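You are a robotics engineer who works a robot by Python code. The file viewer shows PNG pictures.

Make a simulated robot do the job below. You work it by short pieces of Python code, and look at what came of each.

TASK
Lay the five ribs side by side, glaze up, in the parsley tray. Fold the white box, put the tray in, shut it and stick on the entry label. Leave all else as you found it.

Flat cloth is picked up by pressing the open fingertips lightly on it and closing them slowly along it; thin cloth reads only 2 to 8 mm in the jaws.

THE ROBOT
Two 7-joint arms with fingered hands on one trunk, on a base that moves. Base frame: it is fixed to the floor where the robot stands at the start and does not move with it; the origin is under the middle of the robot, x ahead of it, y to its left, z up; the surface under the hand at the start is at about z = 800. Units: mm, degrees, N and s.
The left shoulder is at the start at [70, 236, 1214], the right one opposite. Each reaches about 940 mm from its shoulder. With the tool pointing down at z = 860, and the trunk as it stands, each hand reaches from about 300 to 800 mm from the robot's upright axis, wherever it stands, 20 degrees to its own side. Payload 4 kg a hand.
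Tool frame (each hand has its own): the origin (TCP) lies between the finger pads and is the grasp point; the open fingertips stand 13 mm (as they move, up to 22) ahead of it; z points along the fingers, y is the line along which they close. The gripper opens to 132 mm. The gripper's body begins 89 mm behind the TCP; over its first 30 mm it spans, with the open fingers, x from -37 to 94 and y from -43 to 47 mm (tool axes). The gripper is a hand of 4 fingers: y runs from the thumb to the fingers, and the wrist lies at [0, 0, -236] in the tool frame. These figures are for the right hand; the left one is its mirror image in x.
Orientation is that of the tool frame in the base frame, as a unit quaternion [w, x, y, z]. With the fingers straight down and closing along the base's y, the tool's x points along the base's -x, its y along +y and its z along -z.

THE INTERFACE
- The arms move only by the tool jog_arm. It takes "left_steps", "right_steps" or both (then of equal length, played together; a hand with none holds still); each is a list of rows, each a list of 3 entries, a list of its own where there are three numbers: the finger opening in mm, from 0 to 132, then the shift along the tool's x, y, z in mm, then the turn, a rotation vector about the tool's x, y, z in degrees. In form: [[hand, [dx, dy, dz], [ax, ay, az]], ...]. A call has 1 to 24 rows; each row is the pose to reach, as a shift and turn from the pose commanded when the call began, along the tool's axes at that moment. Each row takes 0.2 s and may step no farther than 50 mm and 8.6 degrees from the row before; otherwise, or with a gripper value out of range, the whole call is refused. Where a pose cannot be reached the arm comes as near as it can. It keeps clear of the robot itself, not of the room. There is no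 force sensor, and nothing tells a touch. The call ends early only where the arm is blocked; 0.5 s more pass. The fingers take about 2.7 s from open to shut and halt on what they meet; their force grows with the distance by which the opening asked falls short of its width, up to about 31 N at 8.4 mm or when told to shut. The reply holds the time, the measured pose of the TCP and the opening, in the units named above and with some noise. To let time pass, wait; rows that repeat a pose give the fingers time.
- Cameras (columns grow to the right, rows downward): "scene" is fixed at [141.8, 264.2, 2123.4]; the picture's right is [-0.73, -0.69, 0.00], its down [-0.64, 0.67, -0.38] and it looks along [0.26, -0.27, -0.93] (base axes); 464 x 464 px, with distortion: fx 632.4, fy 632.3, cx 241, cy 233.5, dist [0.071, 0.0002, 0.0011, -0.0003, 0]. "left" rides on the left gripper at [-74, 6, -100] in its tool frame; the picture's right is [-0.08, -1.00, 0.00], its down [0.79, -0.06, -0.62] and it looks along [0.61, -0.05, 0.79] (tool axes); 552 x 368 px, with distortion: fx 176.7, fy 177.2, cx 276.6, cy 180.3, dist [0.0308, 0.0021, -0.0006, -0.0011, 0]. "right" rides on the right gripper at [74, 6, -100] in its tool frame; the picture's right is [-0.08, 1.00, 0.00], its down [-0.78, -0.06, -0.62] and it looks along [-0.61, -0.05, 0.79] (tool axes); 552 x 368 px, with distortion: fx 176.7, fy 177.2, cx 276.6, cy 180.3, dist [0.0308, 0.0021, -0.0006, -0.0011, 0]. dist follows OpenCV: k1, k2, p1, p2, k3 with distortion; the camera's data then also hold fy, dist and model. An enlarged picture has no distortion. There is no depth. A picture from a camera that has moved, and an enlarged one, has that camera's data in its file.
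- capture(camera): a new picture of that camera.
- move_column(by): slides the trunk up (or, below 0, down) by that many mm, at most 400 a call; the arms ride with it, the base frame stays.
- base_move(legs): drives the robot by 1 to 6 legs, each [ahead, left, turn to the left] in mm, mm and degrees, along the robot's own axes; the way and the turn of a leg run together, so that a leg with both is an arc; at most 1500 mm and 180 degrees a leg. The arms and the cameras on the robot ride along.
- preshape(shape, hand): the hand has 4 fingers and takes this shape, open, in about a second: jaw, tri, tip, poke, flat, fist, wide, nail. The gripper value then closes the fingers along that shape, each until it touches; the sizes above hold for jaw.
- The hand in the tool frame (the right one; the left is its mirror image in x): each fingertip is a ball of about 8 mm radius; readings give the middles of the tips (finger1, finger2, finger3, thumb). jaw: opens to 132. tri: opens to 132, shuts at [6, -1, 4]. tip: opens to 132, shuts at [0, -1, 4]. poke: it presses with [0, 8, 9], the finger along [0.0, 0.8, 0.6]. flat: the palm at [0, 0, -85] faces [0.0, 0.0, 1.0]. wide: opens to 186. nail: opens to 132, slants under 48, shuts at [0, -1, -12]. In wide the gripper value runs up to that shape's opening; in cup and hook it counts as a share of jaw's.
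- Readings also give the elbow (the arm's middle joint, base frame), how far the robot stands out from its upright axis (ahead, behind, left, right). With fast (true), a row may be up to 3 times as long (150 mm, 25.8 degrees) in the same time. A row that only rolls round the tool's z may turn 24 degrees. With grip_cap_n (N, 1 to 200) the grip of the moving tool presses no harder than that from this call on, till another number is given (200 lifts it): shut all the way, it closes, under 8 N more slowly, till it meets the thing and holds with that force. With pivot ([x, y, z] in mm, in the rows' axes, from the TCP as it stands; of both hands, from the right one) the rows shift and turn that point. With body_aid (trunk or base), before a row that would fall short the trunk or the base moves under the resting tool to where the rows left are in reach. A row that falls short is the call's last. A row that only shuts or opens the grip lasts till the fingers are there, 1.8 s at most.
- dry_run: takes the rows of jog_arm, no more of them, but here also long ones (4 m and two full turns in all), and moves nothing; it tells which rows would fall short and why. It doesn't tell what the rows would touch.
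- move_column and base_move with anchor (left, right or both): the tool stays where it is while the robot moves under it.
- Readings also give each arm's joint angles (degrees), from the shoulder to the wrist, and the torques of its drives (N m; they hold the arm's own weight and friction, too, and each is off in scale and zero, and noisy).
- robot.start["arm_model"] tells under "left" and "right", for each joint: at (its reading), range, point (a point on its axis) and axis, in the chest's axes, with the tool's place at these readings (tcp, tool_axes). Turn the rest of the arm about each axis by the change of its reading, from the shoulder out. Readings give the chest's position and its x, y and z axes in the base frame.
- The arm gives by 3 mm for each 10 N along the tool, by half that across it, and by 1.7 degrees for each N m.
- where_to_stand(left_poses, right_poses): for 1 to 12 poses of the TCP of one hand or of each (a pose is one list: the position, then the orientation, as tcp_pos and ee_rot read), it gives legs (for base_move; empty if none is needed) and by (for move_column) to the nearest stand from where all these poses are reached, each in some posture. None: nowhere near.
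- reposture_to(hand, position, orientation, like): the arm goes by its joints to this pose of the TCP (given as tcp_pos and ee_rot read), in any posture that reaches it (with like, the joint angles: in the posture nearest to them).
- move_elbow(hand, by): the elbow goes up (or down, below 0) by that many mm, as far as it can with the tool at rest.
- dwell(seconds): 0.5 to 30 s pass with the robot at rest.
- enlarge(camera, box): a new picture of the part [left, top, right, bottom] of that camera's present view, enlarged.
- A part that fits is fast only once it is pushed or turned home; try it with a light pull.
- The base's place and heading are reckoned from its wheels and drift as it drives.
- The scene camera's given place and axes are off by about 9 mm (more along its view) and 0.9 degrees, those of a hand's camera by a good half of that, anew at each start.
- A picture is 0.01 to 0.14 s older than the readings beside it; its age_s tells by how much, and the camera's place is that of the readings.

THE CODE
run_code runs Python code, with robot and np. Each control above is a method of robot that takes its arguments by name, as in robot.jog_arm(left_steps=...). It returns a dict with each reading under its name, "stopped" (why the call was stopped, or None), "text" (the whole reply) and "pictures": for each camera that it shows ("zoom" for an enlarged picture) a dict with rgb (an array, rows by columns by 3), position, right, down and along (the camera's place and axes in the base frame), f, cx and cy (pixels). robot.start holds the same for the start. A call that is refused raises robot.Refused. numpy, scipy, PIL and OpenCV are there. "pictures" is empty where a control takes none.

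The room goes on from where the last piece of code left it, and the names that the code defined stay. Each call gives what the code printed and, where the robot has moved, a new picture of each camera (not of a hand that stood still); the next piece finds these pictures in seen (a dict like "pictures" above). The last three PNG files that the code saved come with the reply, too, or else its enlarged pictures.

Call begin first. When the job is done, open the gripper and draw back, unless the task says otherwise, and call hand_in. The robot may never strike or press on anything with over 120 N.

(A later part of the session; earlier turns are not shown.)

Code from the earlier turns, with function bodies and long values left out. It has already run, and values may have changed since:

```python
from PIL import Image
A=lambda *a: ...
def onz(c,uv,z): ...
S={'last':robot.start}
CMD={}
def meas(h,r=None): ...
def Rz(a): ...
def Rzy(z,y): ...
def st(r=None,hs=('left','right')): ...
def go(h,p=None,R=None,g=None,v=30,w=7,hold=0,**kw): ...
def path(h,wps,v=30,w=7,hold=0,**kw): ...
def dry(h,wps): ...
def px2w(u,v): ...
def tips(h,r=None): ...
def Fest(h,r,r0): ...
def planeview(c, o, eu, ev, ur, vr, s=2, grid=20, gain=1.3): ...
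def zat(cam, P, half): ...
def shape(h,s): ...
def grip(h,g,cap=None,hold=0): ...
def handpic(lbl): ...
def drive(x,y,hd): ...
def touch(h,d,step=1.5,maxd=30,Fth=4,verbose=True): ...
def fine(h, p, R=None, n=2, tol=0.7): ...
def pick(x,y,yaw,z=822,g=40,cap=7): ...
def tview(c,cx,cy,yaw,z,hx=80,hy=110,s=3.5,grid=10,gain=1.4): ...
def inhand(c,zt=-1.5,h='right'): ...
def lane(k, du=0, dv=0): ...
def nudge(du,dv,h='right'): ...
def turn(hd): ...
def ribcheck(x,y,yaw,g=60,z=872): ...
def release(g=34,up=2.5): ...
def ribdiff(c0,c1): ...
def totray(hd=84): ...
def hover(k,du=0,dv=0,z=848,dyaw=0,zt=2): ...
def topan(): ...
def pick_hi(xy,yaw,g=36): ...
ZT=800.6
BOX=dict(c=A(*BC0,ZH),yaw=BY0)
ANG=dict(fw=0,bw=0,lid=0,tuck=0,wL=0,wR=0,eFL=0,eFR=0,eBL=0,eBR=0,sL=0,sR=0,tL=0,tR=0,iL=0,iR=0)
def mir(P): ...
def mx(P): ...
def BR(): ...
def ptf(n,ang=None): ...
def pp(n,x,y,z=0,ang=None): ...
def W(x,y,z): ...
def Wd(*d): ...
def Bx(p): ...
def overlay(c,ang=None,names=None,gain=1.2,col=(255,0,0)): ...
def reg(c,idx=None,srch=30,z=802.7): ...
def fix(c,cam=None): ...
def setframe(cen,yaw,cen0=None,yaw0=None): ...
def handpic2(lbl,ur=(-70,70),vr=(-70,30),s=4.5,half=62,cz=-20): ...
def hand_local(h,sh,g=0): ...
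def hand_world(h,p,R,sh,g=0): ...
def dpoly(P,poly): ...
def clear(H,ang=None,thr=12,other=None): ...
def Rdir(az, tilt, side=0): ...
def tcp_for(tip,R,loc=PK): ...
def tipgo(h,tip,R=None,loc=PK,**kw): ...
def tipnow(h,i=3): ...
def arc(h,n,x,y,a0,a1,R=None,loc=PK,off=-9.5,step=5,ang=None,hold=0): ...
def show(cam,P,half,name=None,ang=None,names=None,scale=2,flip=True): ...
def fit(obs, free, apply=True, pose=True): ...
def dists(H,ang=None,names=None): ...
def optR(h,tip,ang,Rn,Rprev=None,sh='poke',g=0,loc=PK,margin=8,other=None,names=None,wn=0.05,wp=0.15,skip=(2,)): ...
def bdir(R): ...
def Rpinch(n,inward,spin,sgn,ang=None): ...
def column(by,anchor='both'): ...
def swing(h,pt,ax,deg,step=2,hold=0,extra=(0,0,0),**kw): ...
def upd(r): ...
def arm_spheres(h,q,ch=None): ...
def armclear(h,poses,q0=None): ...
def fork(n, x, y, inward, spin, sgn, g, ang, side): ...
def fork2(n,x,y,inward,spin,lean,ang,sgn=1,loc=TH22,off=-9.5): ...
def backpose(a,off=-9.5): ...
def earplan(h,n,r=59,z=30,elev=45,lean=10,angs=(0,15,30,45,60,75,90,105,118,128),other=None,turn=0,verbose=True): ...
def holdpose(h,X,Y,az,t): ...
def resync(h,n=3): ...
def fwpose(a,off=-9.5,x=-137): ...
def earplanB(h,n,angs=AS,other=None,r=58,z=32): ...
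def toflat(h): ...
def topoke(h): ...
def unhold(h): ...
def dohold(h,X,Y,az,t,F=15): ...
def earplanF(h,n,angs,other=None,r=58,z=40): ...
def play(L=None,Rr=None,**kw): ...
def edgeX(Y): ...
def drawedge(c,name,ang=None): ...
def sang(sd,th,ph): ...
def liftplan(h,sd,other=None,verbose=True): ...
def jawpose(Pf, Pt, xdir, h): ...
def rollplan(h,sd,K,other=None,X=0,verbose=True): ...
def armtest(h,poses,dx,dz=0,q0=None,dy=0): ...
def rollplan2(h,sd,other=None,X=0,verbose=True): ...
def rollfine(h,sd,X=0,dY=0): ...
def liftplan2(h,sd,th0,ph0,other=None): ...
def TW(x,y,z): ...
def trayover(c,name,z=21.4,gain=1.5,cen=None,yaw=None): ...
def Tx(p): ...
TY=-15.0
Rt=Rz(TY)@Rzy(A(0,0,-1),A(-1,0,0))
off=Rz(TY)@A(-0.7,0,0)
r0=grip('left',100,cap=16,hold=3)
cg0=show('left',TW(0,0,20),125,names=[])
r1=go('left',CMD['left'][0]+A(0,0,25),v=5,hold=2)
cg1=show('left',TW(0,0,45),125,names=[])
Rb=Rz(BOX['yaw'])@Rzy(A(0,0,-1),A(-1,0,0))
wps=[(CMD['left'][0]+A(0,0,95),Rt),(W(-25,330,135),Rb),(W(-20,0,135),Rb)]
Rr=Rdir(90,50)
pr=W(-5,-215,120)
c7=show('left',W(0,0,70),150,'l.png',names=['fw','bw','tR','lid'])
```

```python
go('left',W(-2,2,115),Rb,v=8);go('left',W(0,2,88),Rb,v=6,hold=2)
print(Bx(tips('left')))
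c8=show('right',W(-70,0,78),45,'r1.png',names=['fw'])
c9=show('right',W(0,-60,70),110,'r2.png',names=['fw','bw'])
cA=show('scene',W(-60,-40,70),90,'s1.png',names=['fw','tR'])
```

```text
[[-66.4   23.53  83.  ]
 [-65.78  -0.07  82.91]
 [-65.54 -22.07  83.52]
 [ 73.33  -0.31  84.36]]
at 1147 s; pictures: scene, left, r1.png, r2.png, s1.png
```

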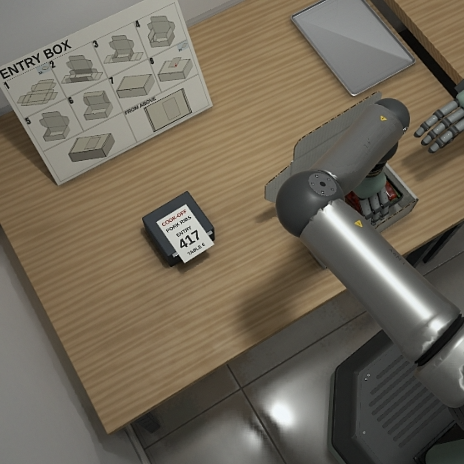

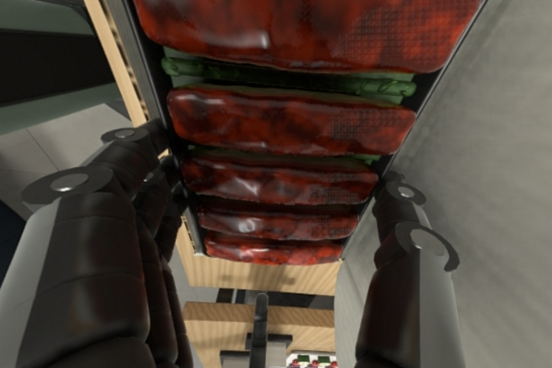

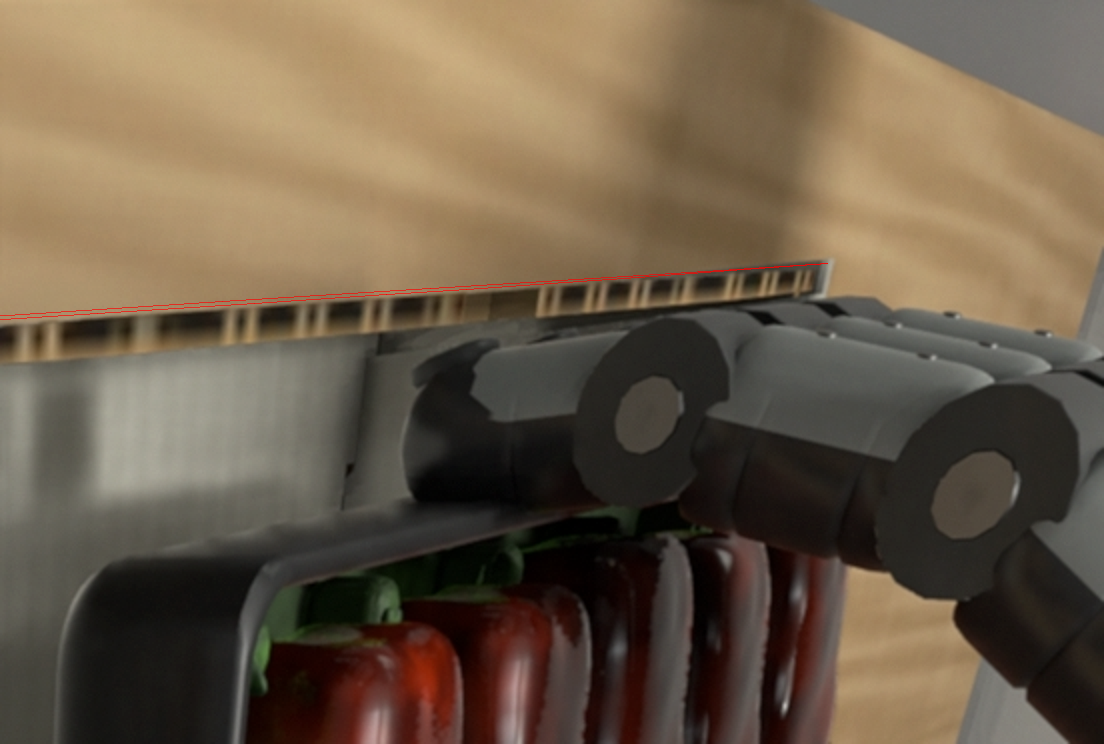

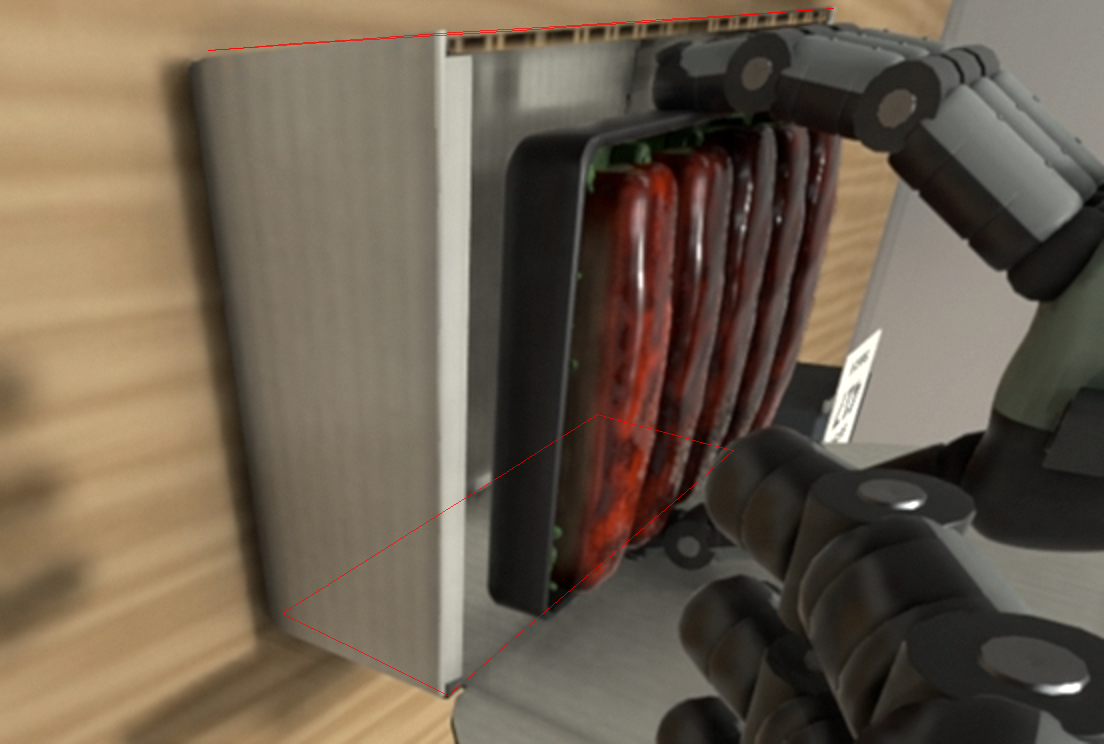

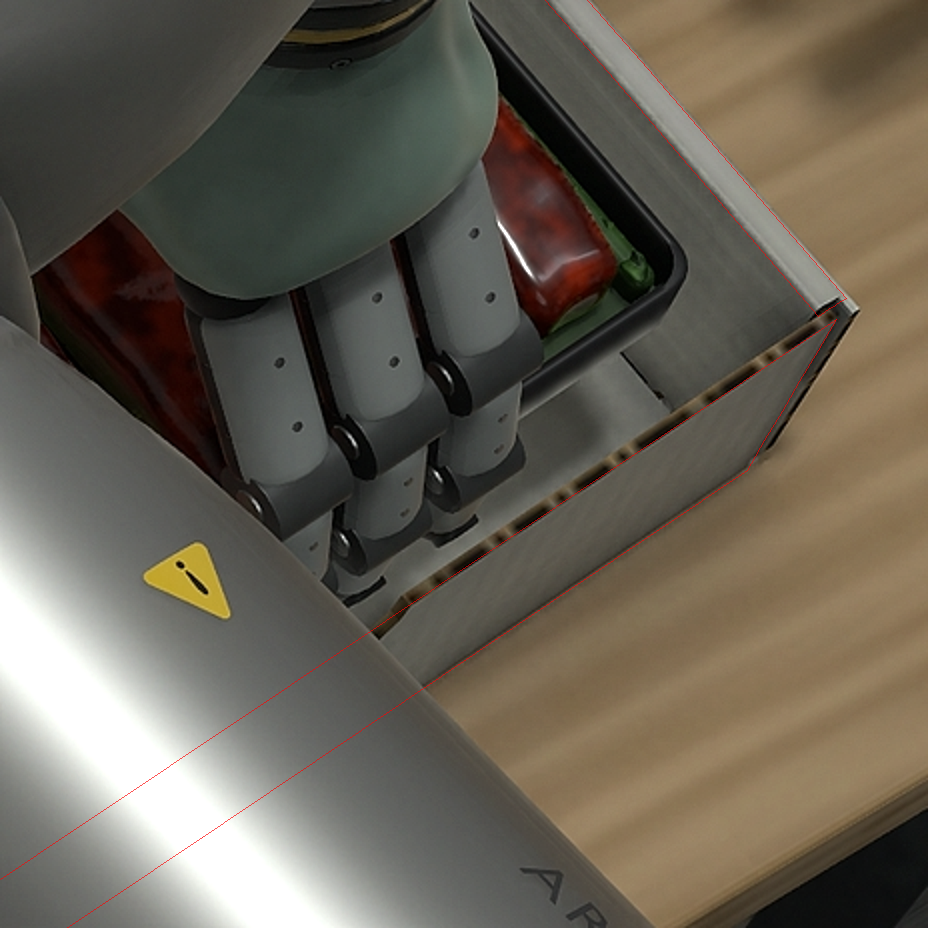

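```python
r0=S['last'];e0=meas('left')[0]-CMD['left'][0]
def lower(zs,X):
    for z,x in zip(zs,X):
        r=go('left',W(x,2,z),Rb,v=4,hold=1);e=(meas('left')[0]-CMD['left'][0]-e0)@Rz(BOX['yaw']);F=Fest('left',r,r0)@Rz(BOX['yaw'])
        print(z,'err',e.round(1),'F',F.round(1),'open',r['left_opening'],Bx(tips('left'))[[1,3]].round(1).tolist())
        if e[2]>3.2: print('lag');break
lower([80,72,64,56,48],[0,0,0,-0.3,-0.6])
c9=show('right',W(0,-60,60),120,'r2.png',names=['fw','bw'])
cA=show('scene',W(-50,-50,50),110,'s1.png',names=['fw','tR'])
```

```text
80 err [-0.2  0.9  0.8] F [-0.8  1.   2.3] open 124.9 [[-66.0, 0.8, 75.7], [73.1, 0.6, 77.2]]
72 err [ 0.9  0.2 -0.8] F [-1.   1.3  1.9] open 124.9 [[-64.9, 0.1, 66.1], [74.2, -0.1, 67.6]]
64 err [-1.9  0.3  1.5] F [1.3 0.7 2.4] open 124.9 [[-67.7, 0.3, 60.4], [71.4, 0.0, 61.9]]
56 err [-2.2 -0.1  0.7] F [0.6 1.1 2.4] open 124.9 [[-68.3, -0.0, 51.8], [70.8, -0.6, 52.9]]
48 err [-0.3  1.   0.7] F [-0.5  1.   3.1] open 124.9 [[-66.7, 1.1, 43.5], [72.4, 0.6, 45.2]]
at 1152 s; pictures: scene, left, r2.png, s1.png
```

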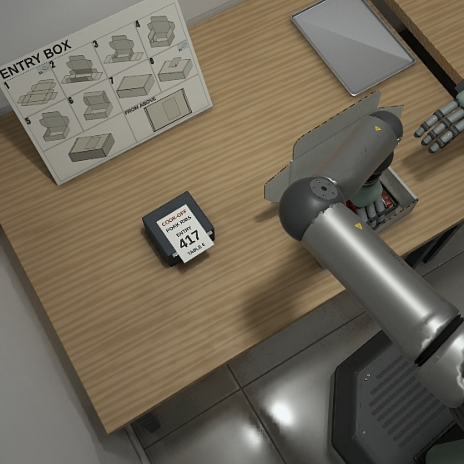

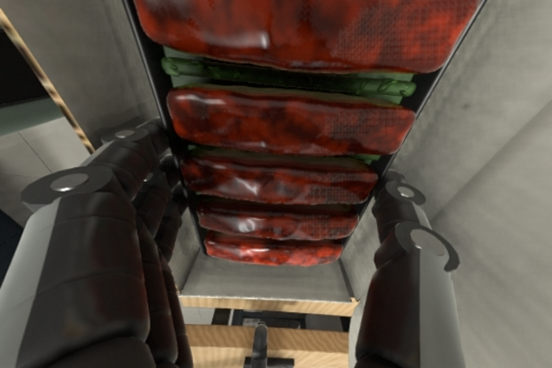

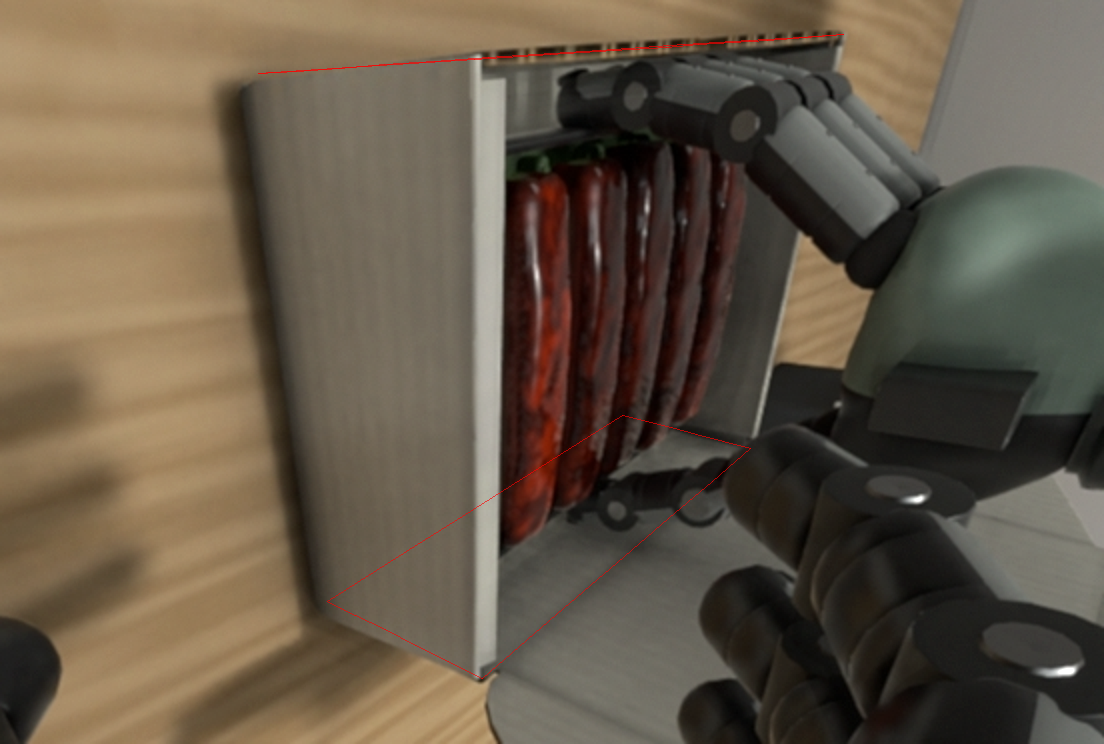

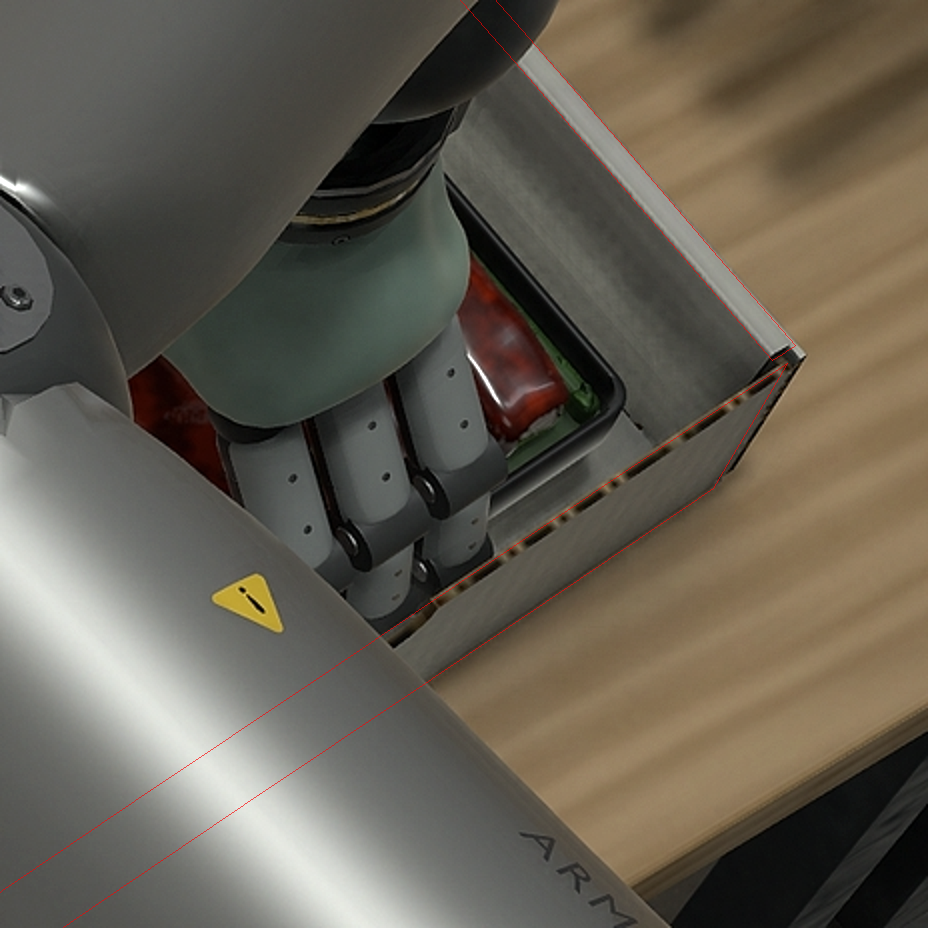

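```python
lower([40,33,27,23,20.5,18.5,17],[-1,-1.3,-1.6,-1.8,-2,-2,-2])
c9=show('right',W(0,-60,60),120,'r2.png',names=['fw','bw'])
cA=show('scene',W(-50,-50,50),110,'s1.png',names=['fw','tR'])
```

```text
40 err [-1.  -0.1  2. ] F [0.1 1.  4.4] open 124.9 [[-67.8, -0.1, 36.8], [71.3, -0.5, 38.5]]
33 err [-1.   0.7  1.8] F [-0.2  2.4  5.1] open 124.9 [[-68.1, 1.0, 29.7], [71.0, 0.1, 31.1]]
27 err [-0.1  1.6  1.4] F [0.6 0.4 4.3] open 124.6 [[-67.4, 1.8, 23.2], [71.3, 1.8, 25.5]]
23 err [0.3 1.5 1.6] F [0.9 0.9 5.3] open 124.6 [[-67.3, 1.8, 19.5], [71.4, 1.7, 21.5]]
20.5 err [-0.2  0.8  1.3] F [-0.7  2.3  6. ] open 124.6 [[-68.0, 1.0, 16.6], [70.7, 0.9, 18.9]]
18.5 err [-1.2  1.7  3.2] F [-0.3  2.   9.8] open 124.6 [[-69.0, 1.9, 16.4], [69.7, 1.9, 18.8]]
lag
at 1156 s; pictures: scene, left, r2.png, s1.png
```

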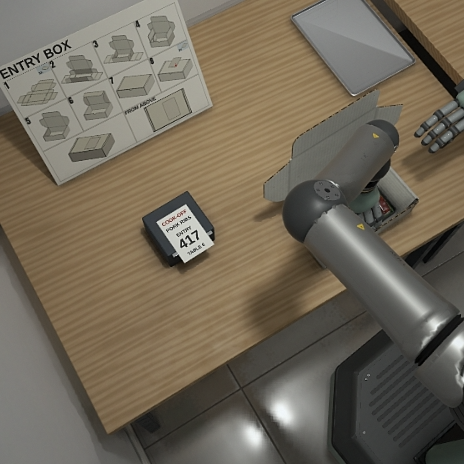

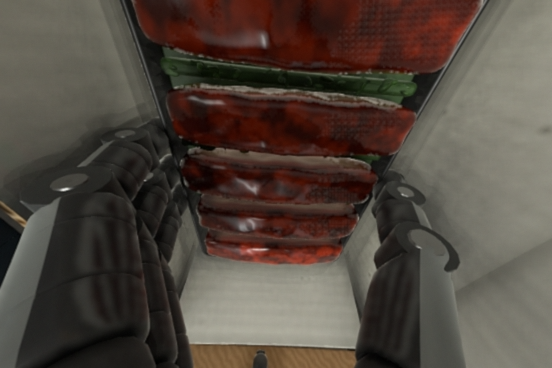

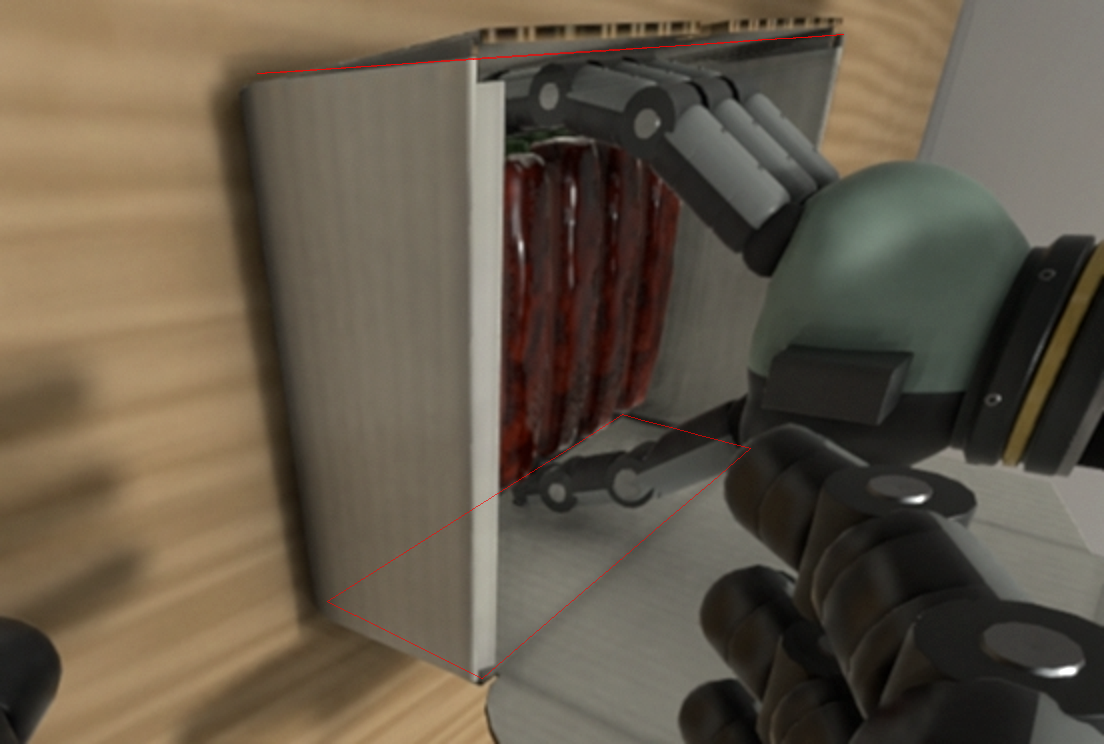

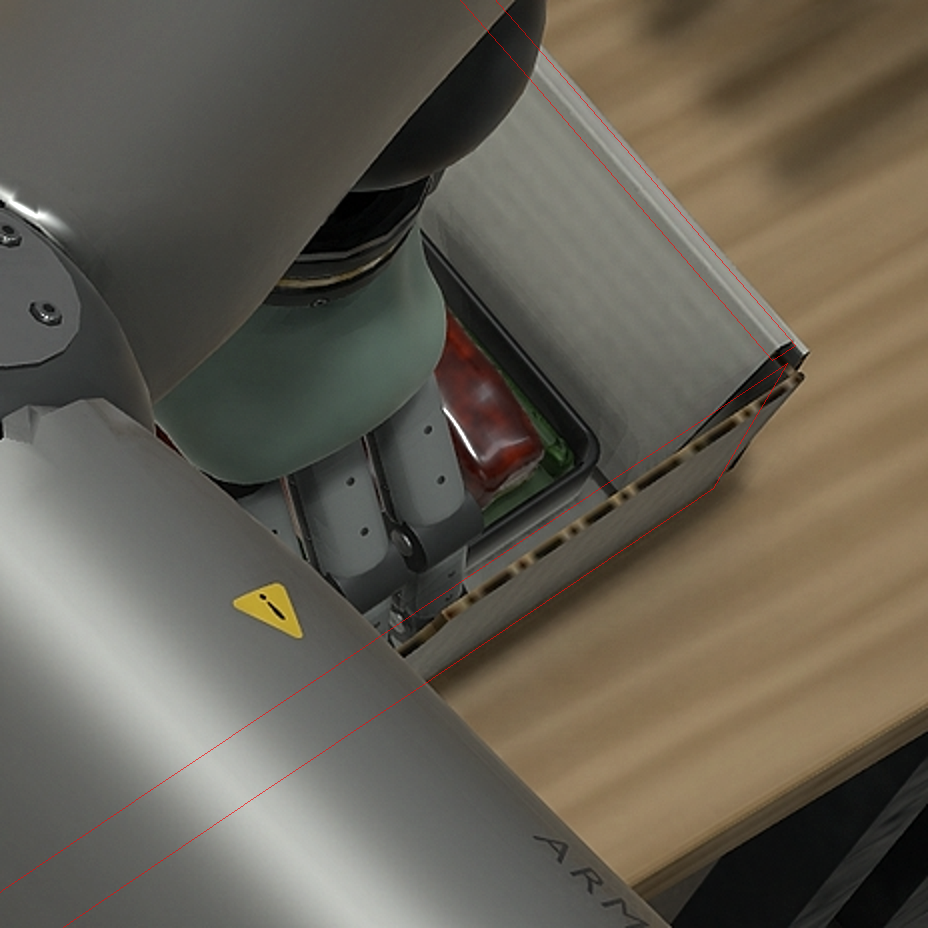

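```python
go('left',W(-2,2,20),Rb,v=2)
r=grip('left',126.5,hold=3);print(r['left_opening'],Bx(tips('left')))
ca=show('left',W(0,0,25),130,'l0.png',names=[])
r0=r
for z in (24,29,36):
    r=go('left',W(-2,2,z),Rb,v=3,hold=1);print(z,r['left_opening'],(meas('left')[0]-CMD['left'][0]).round(1),Fest('left',r,r0).round(1))
cb=show('left',W(0,0,41),130,'l1.png',names=[])
c9=show('right',W(0,-60,60),120,'r2.png',names=['fw','bw','sR'])
```

```text
126.2 [[-70.    25.04  17.1 ]
 [-70.6    2.15  15.93]
 [-70.11 -21.86  16.66]
 [ 69.8    2.09  17.39]]
24 126.5 [ 0.3  0.7 -0.3] [ 1.7 -1.3 -8.9]
29 125.7 [-0.4 -1.7  0.1] [ 0.7 -1.4 -8.9]
36 126.1 [-0.6  0.8  1. ] [ 2.3 -1.  -1. ]
at 1161 s; pictures: scene, left, l0.png, l1.png, r2.png
```

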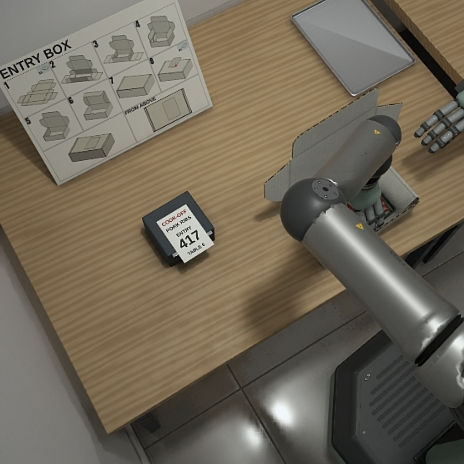

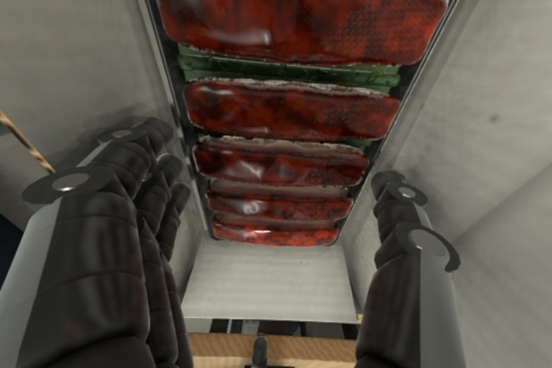

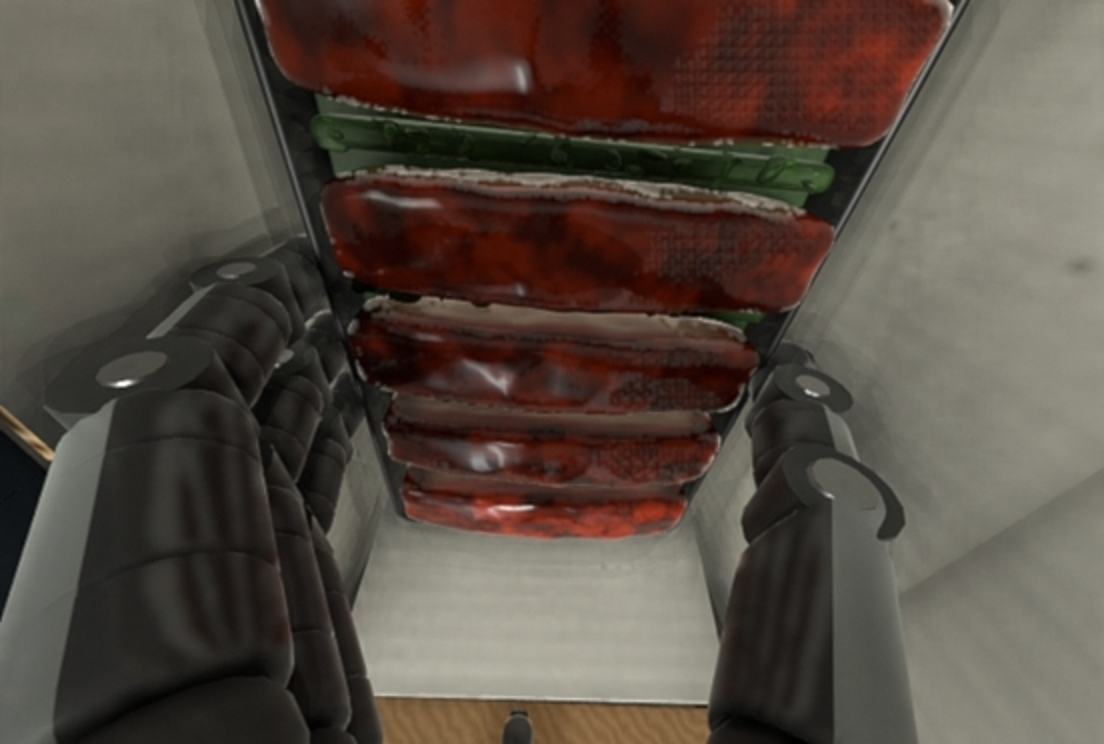

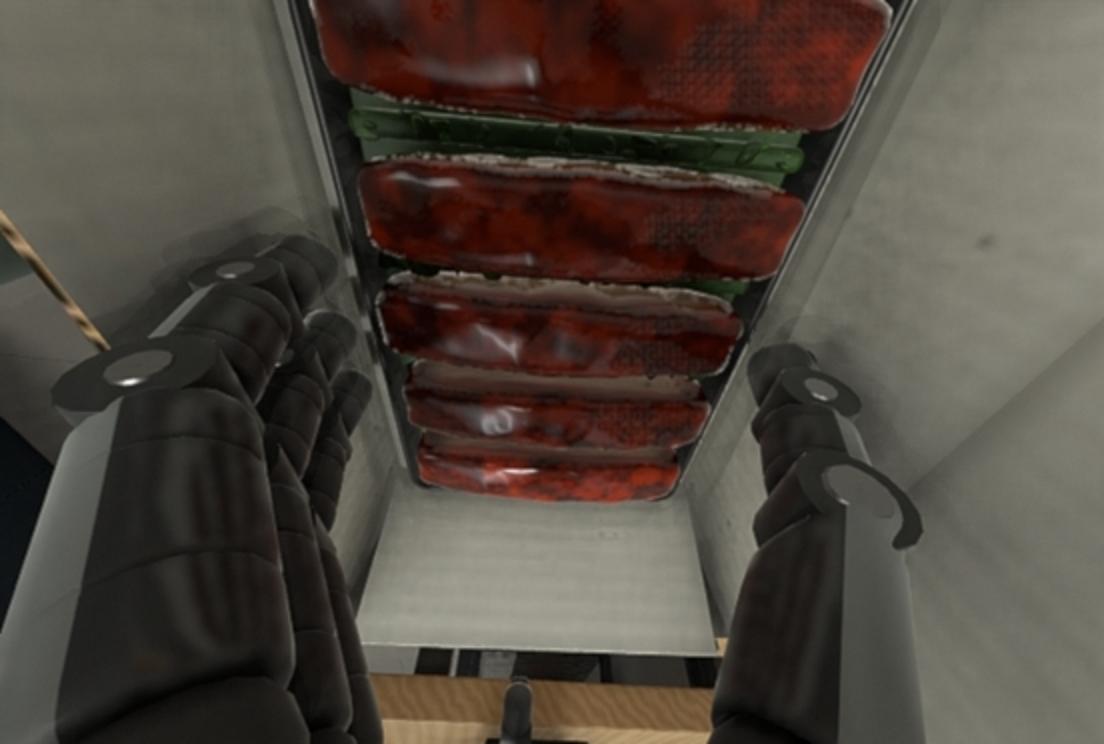

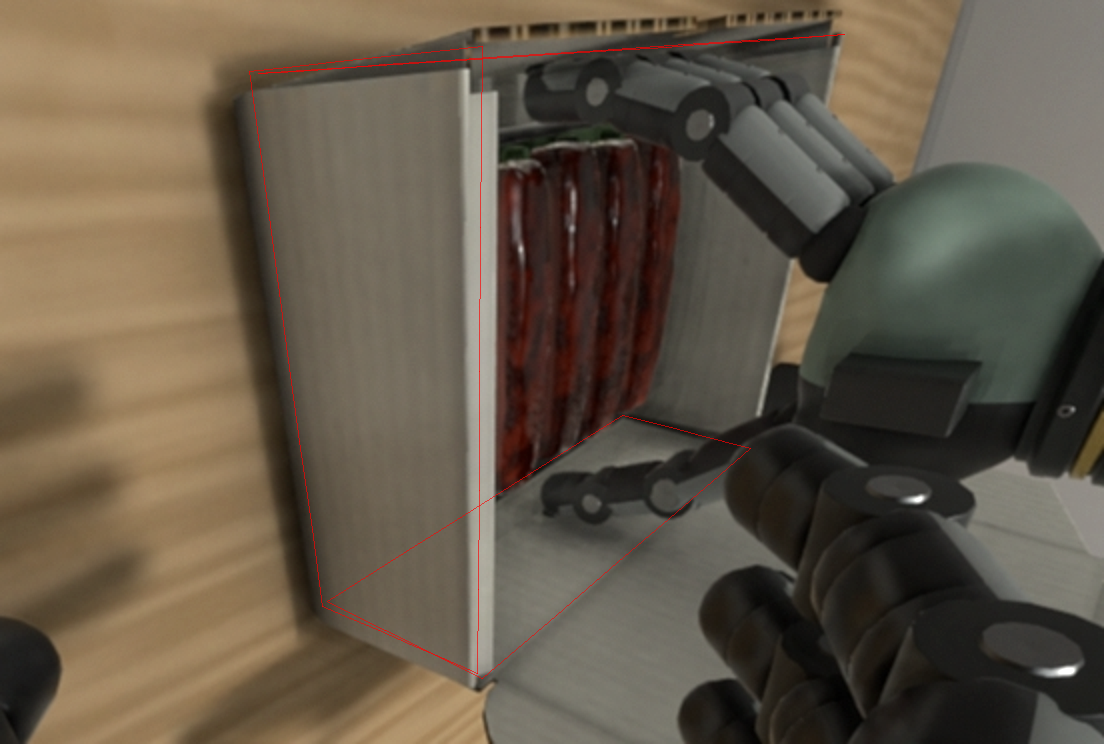

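```python
go('left',W(-2,2,52),Rb,v=5);grip('left',108,cap=200,hold=1)
go('left',W(-6,2,110),Rb,v=12);go('left',W(-40,10,170),Rb)
go('left',W(-60,330,190),Rb)
go('right',W(-60,-215,150),Rdir(70,45));print(armclear('right',[meas('right')]))
cA=show('scene',W(0,0,50),200,'s1.png')
cB=show('scene',W(0,0,20),125,'s2.png',names=[])
```

```text
['q=[ 36.  84. -63. 126. -33.   5.  56.] e=0 m=18 skewer=124 table2=210 box/table=249']
at 1171 s; pictures: scene, right, left, s1.png, s2.png
```

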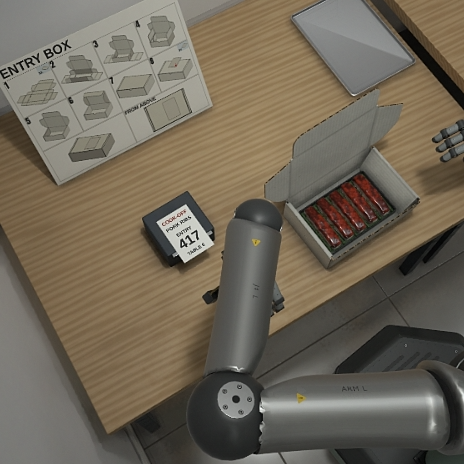

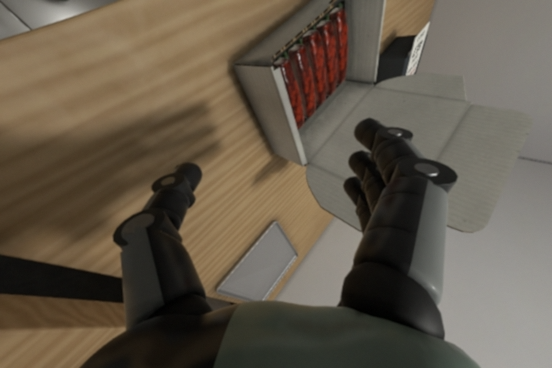

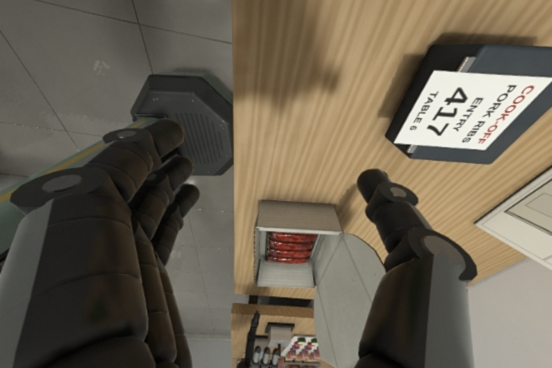

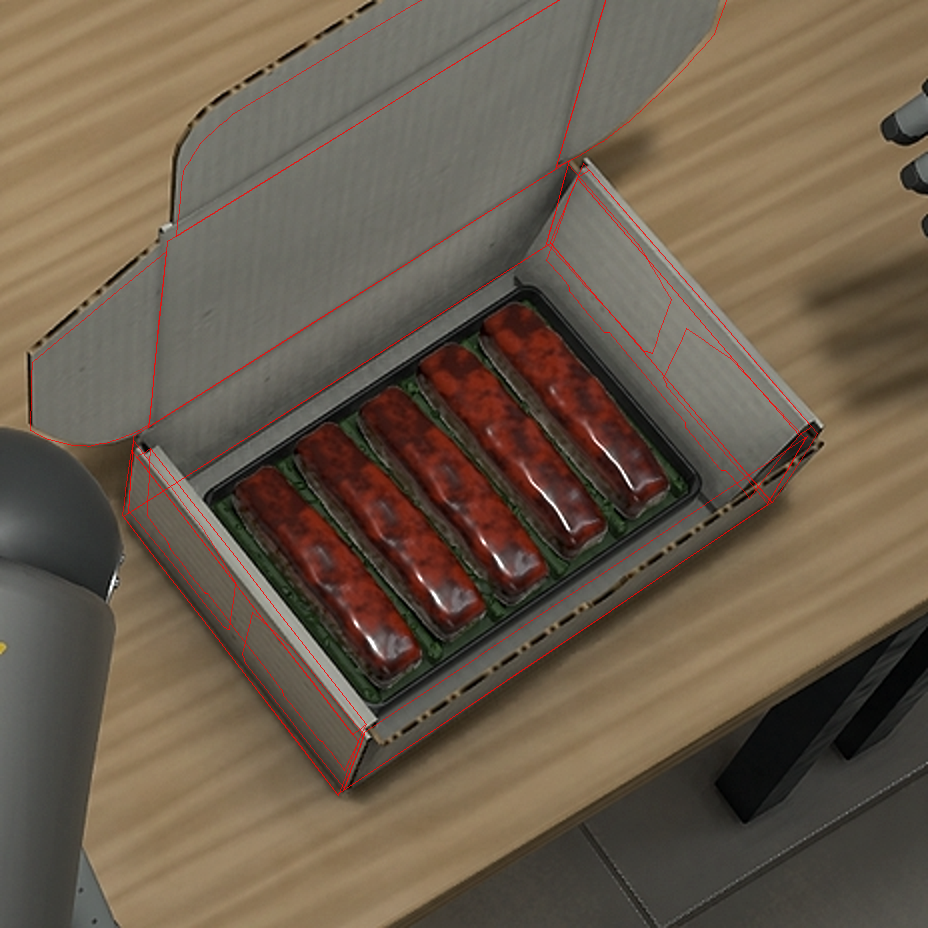

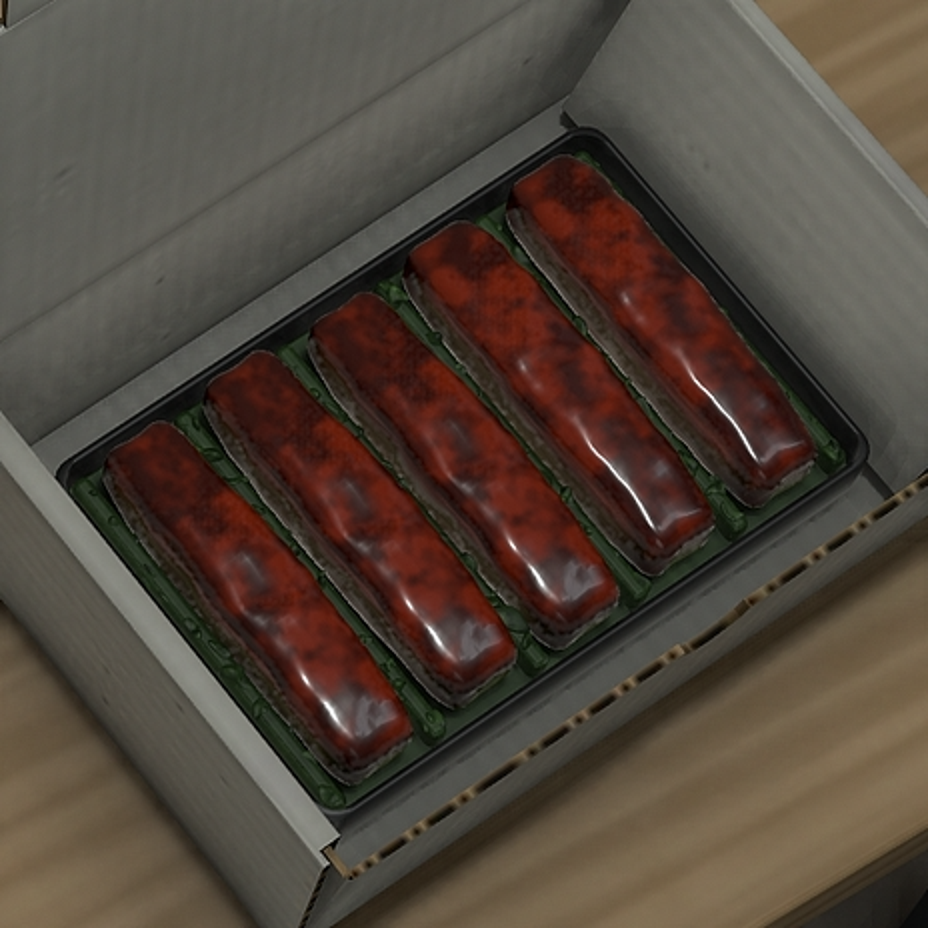

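```python
c8=show('right',W(0,100,35),110,'r.png',names=['sL','tL','iL'])
c7=show('left',W(0,-100,35),120,'l.png',names=['sR','tR','iR'])
cC=show('scene',W(0,-105,30),105,'s1.png',names=['sR','tR','iR','fw','bw'])
```

```text
at 1171 s; pictures: r.png, l.png, s1.png
```

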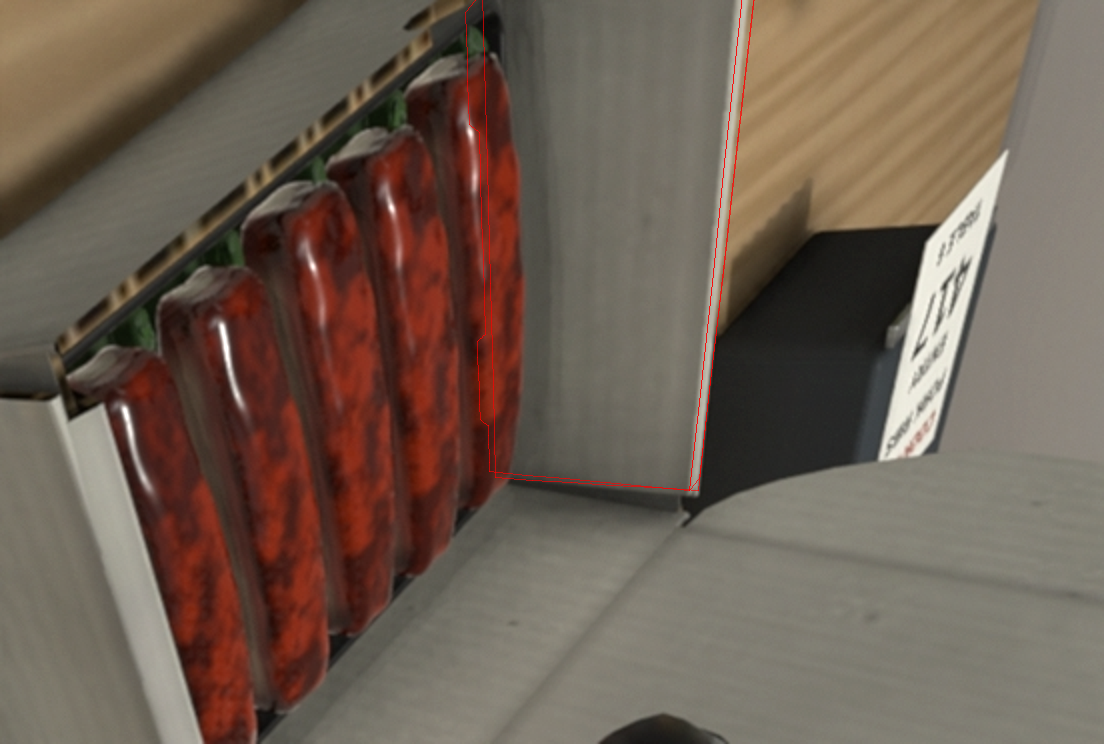

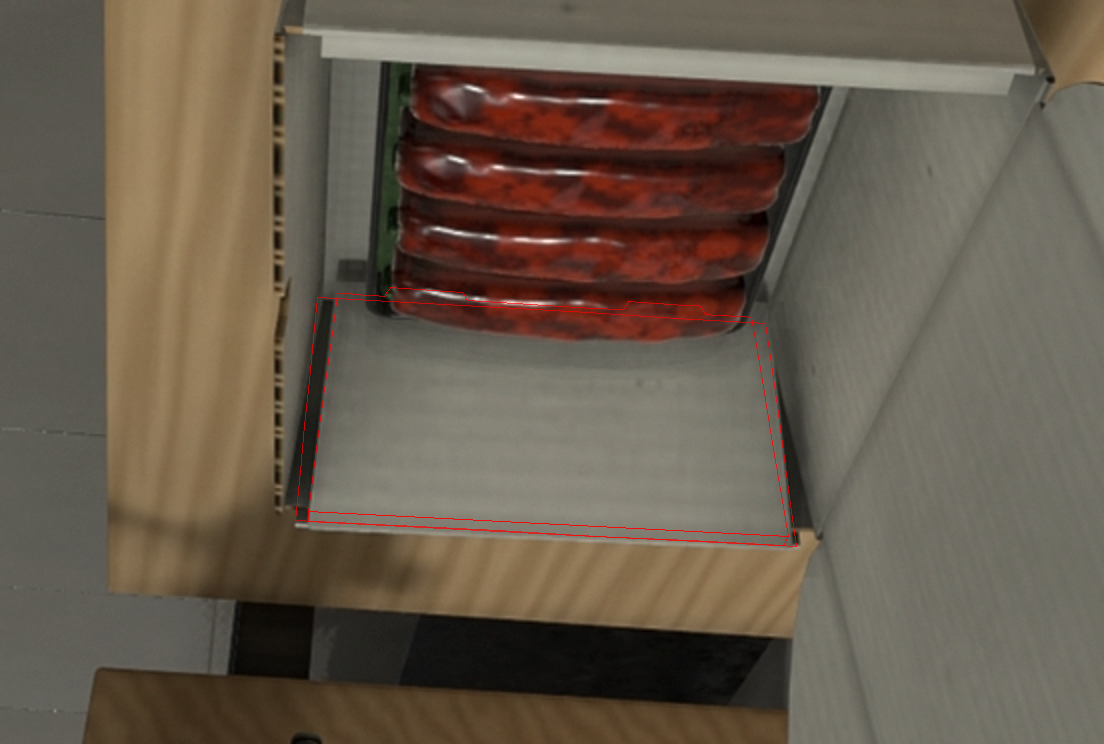

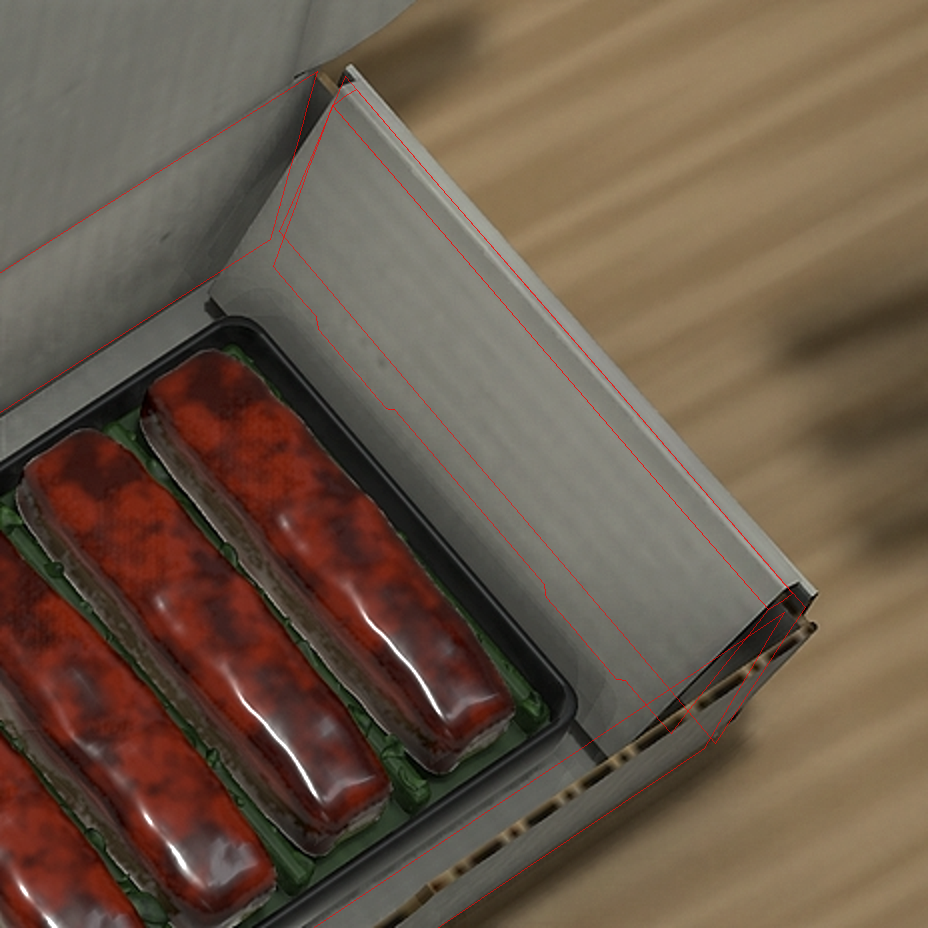

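```python
ANG['iR']=72;ANG['fw']=83
fit([(cA,'sR',(-79,-193.5),(821,425)),(cA,'sR',(79,-193.5),(586,159)),(cA,'sL',(-79,193.5),(366,739)),(cA,'sL',(79,193.5),(137,446)),(cA,'base',(-78.5,121.5),(343,793)),(cA,'lid',(302,110.5),(167,232)),(cA,'wL',(273.5,173.5),(29,355)),(cA,'wL',(217,173.5),(31,424)),(cC,'bw',(150,-118.5),(319,72)),(cC,'fw',(-149.5,-118.5),(815,627)),(cA,'fw',(-149.5,118.5),(378,742)),(cC,'iR',(72,-270),(208,293)),(cC,'iR',(-72,-270),(607,757)),(cC,'sR',(-79,-193.5),(816,596)),(cC,'sR',(79,-193.5),(350,66))],['bw','fw','lid','sL','sR','iR'],pose=True)
tview(cB,BOX['c'][0],BOX['c'][1],BOX['yaw'],ZT+24,hx=95,hy=130,s=4).save('s1.png')
print(Bx(pp('iR',0,-270)),Bx(pp('iR',0,-235)))
```

```text
box [ 355.54 -339.51] -11.43 {'bw': np.float64(86.3), 'fw': np.float64(85.4), 'lid': np.float64(-1.4), 'sL': np.float64(89.6), 'sR': np.float64(88.3), 'iR': np.float64(71.5)} res [0.9 0.4 1.  0.3 0.9 1.4 0.6 0.9 1.4 1.3 0.8 0.4 1.6 0.8 0.1]
[ -0.   -92.6    8.09] [   0.   -104.73   40.92]
at 1171 s; pictures: s1.png
```

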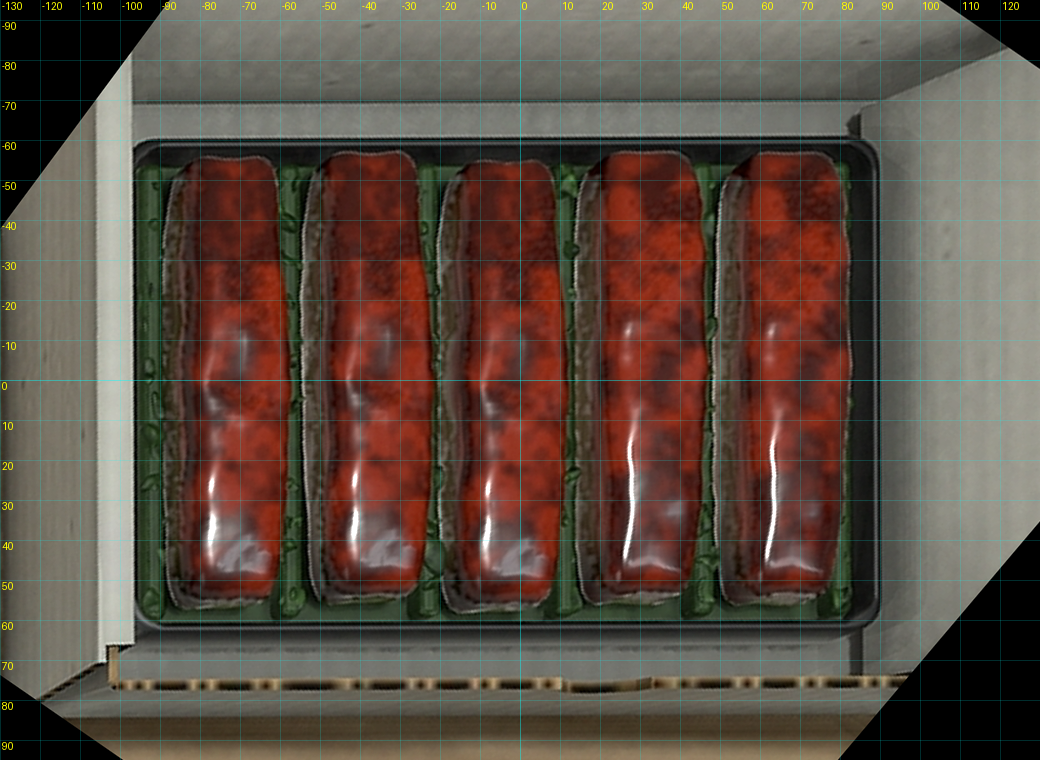

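```python
Rr=Rdir(90,0);pr=W(0,-113,43);Rb=Rz(BOX['yaw'])@Rzy(A(0,0,-1),A(-1,0,0))
pl=W(-56,35,63)
HR=hand_world('right',pr,Rr,'jaw',26);HL=hand_world('left',pl,Rb,'jaw',70)
print(clear(HR,thr=12));print(clear(HL,thr=12,other=HR))
print(armclear('right',[(pr+Wd(-20,-30,110),Rr),(pr,Rr)]))
print(dry('right',[(pr+Wd(-20,-30,110),Rr),(pr+A(0,0,70),Rr),(pr,Rr)]));print(dry('left',[(pl+A(0,0,80),Rb),(pl,Rb)]))
```

```text
eBR/ttip:9 eFR/ttip:9 sR/ttip:3 sR/thumb:10 iR/ftip:2
fw/ftip:7 hands wrist-wrist:55
['q=[ 87.  35. -96. 110. -84.  -5.  78.] e=0 m=0 skewer=170 table2=379 box/table=112', 'q=[  78.   27. -102.   94.  -73.  -12.   70.] e=0 m=11 skewer=153 table2=327 box/table=45']
every row is in reach
right fingertips at the last pose, as now bent (base frame): [[323.0, -385.0, 839.0], [346.0, -389.0, 839.0], [368.0, -394.0, 840.0], [321.0, -514.0, 841.0]]
every row is in reach
left fingertips at the last pose, as now bent (base frame): [[251.0, -260.0, 860.0], [247.0, -282.0, 860.0], [242.0, -305.0, 860.0], [370.0, -307.0, 861.0]]
at 1171 s; pictures: scene
```

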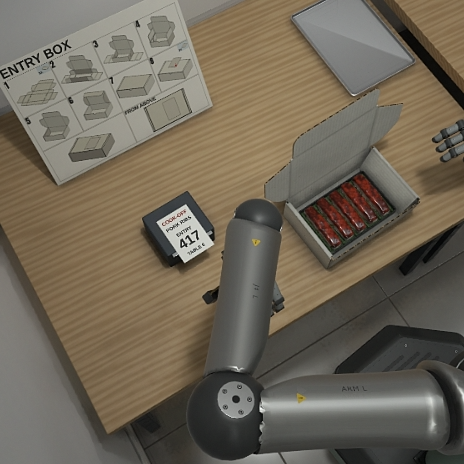

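```python
grip('right',30,cap=200)
go('right',pr+Wd(-20,-30,110),Rr);go('right',pr+Wd(0,-2,55),Rr,v=20,hold=1)
e=meas('right')[0]-CMD['right'][0];print(e)
go('right',pr-e*A(1,1,0)+A(0,0,1),Rr,v=8,hold=1);print(Bx(tips('right')))
grip('right',18,cap=9,hold=3);print(S['last']['right_opening'],Bx(tips('right')))
pl=W(-57,50,63)
grip('left',70,cap=200);go('left',pl+A(0,0,90),Rb);go('left',pl,Rb,v=12,hold=1);print(Bx(tips('left')))
r0=S['last']
for X in (-50,-47,-44.5):
    r=go('left',W(X,50,63),Rb,v=2,hold=1);print(X,Bx(tips('left'))[1].round(1),(Fest('left',r,r0)@Rz(BOX['yaw'])).round(1))
c8=show('right',W(-75,-60,60),70,'r.png',names=['fw','sR','tR','iR'])
go('left',W(-54,50,63),Rb,v=4);go('left',W(-54,50,150),Rb)
go('left',W(-60,260,190),Rb)
cA=show('scene',W(-20,0,50),170,'s1.png',ang={'fw':91})
```

```text
[-1.14  1.23  1.9 ]
[[ -20.62  -92.86   40.82]
 [   2.68  -92.59   40.03]
 [  25.87  -92.41   41.54]
 [   2.72 -140.96   44.19]]
17.4 [[ -21.11 -101.49   42.18]
 [   1.99 -101.36   42.09]
 [  25.79 -101.22   43.  ]
 [   2.42 -131.64   44.72]]
[[-101.04   73.18   60.29]
 [-100.22   48.67   60.6 ]
 [-100.08   25.97   60.41]
 [ -13.31   48.81   61.3 ]]
-50 [-94.   48.2  60.3] [-2.1  0.6 -0.8]
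-47 [-90.   49.2  60.8] [-2.   0.2  0.5]
-44.5 [-89.2  50.   60.4] [-3.7  0.9  0.5]
at 1197 s; pictures: scene, right, left, r.png, s1.png
```

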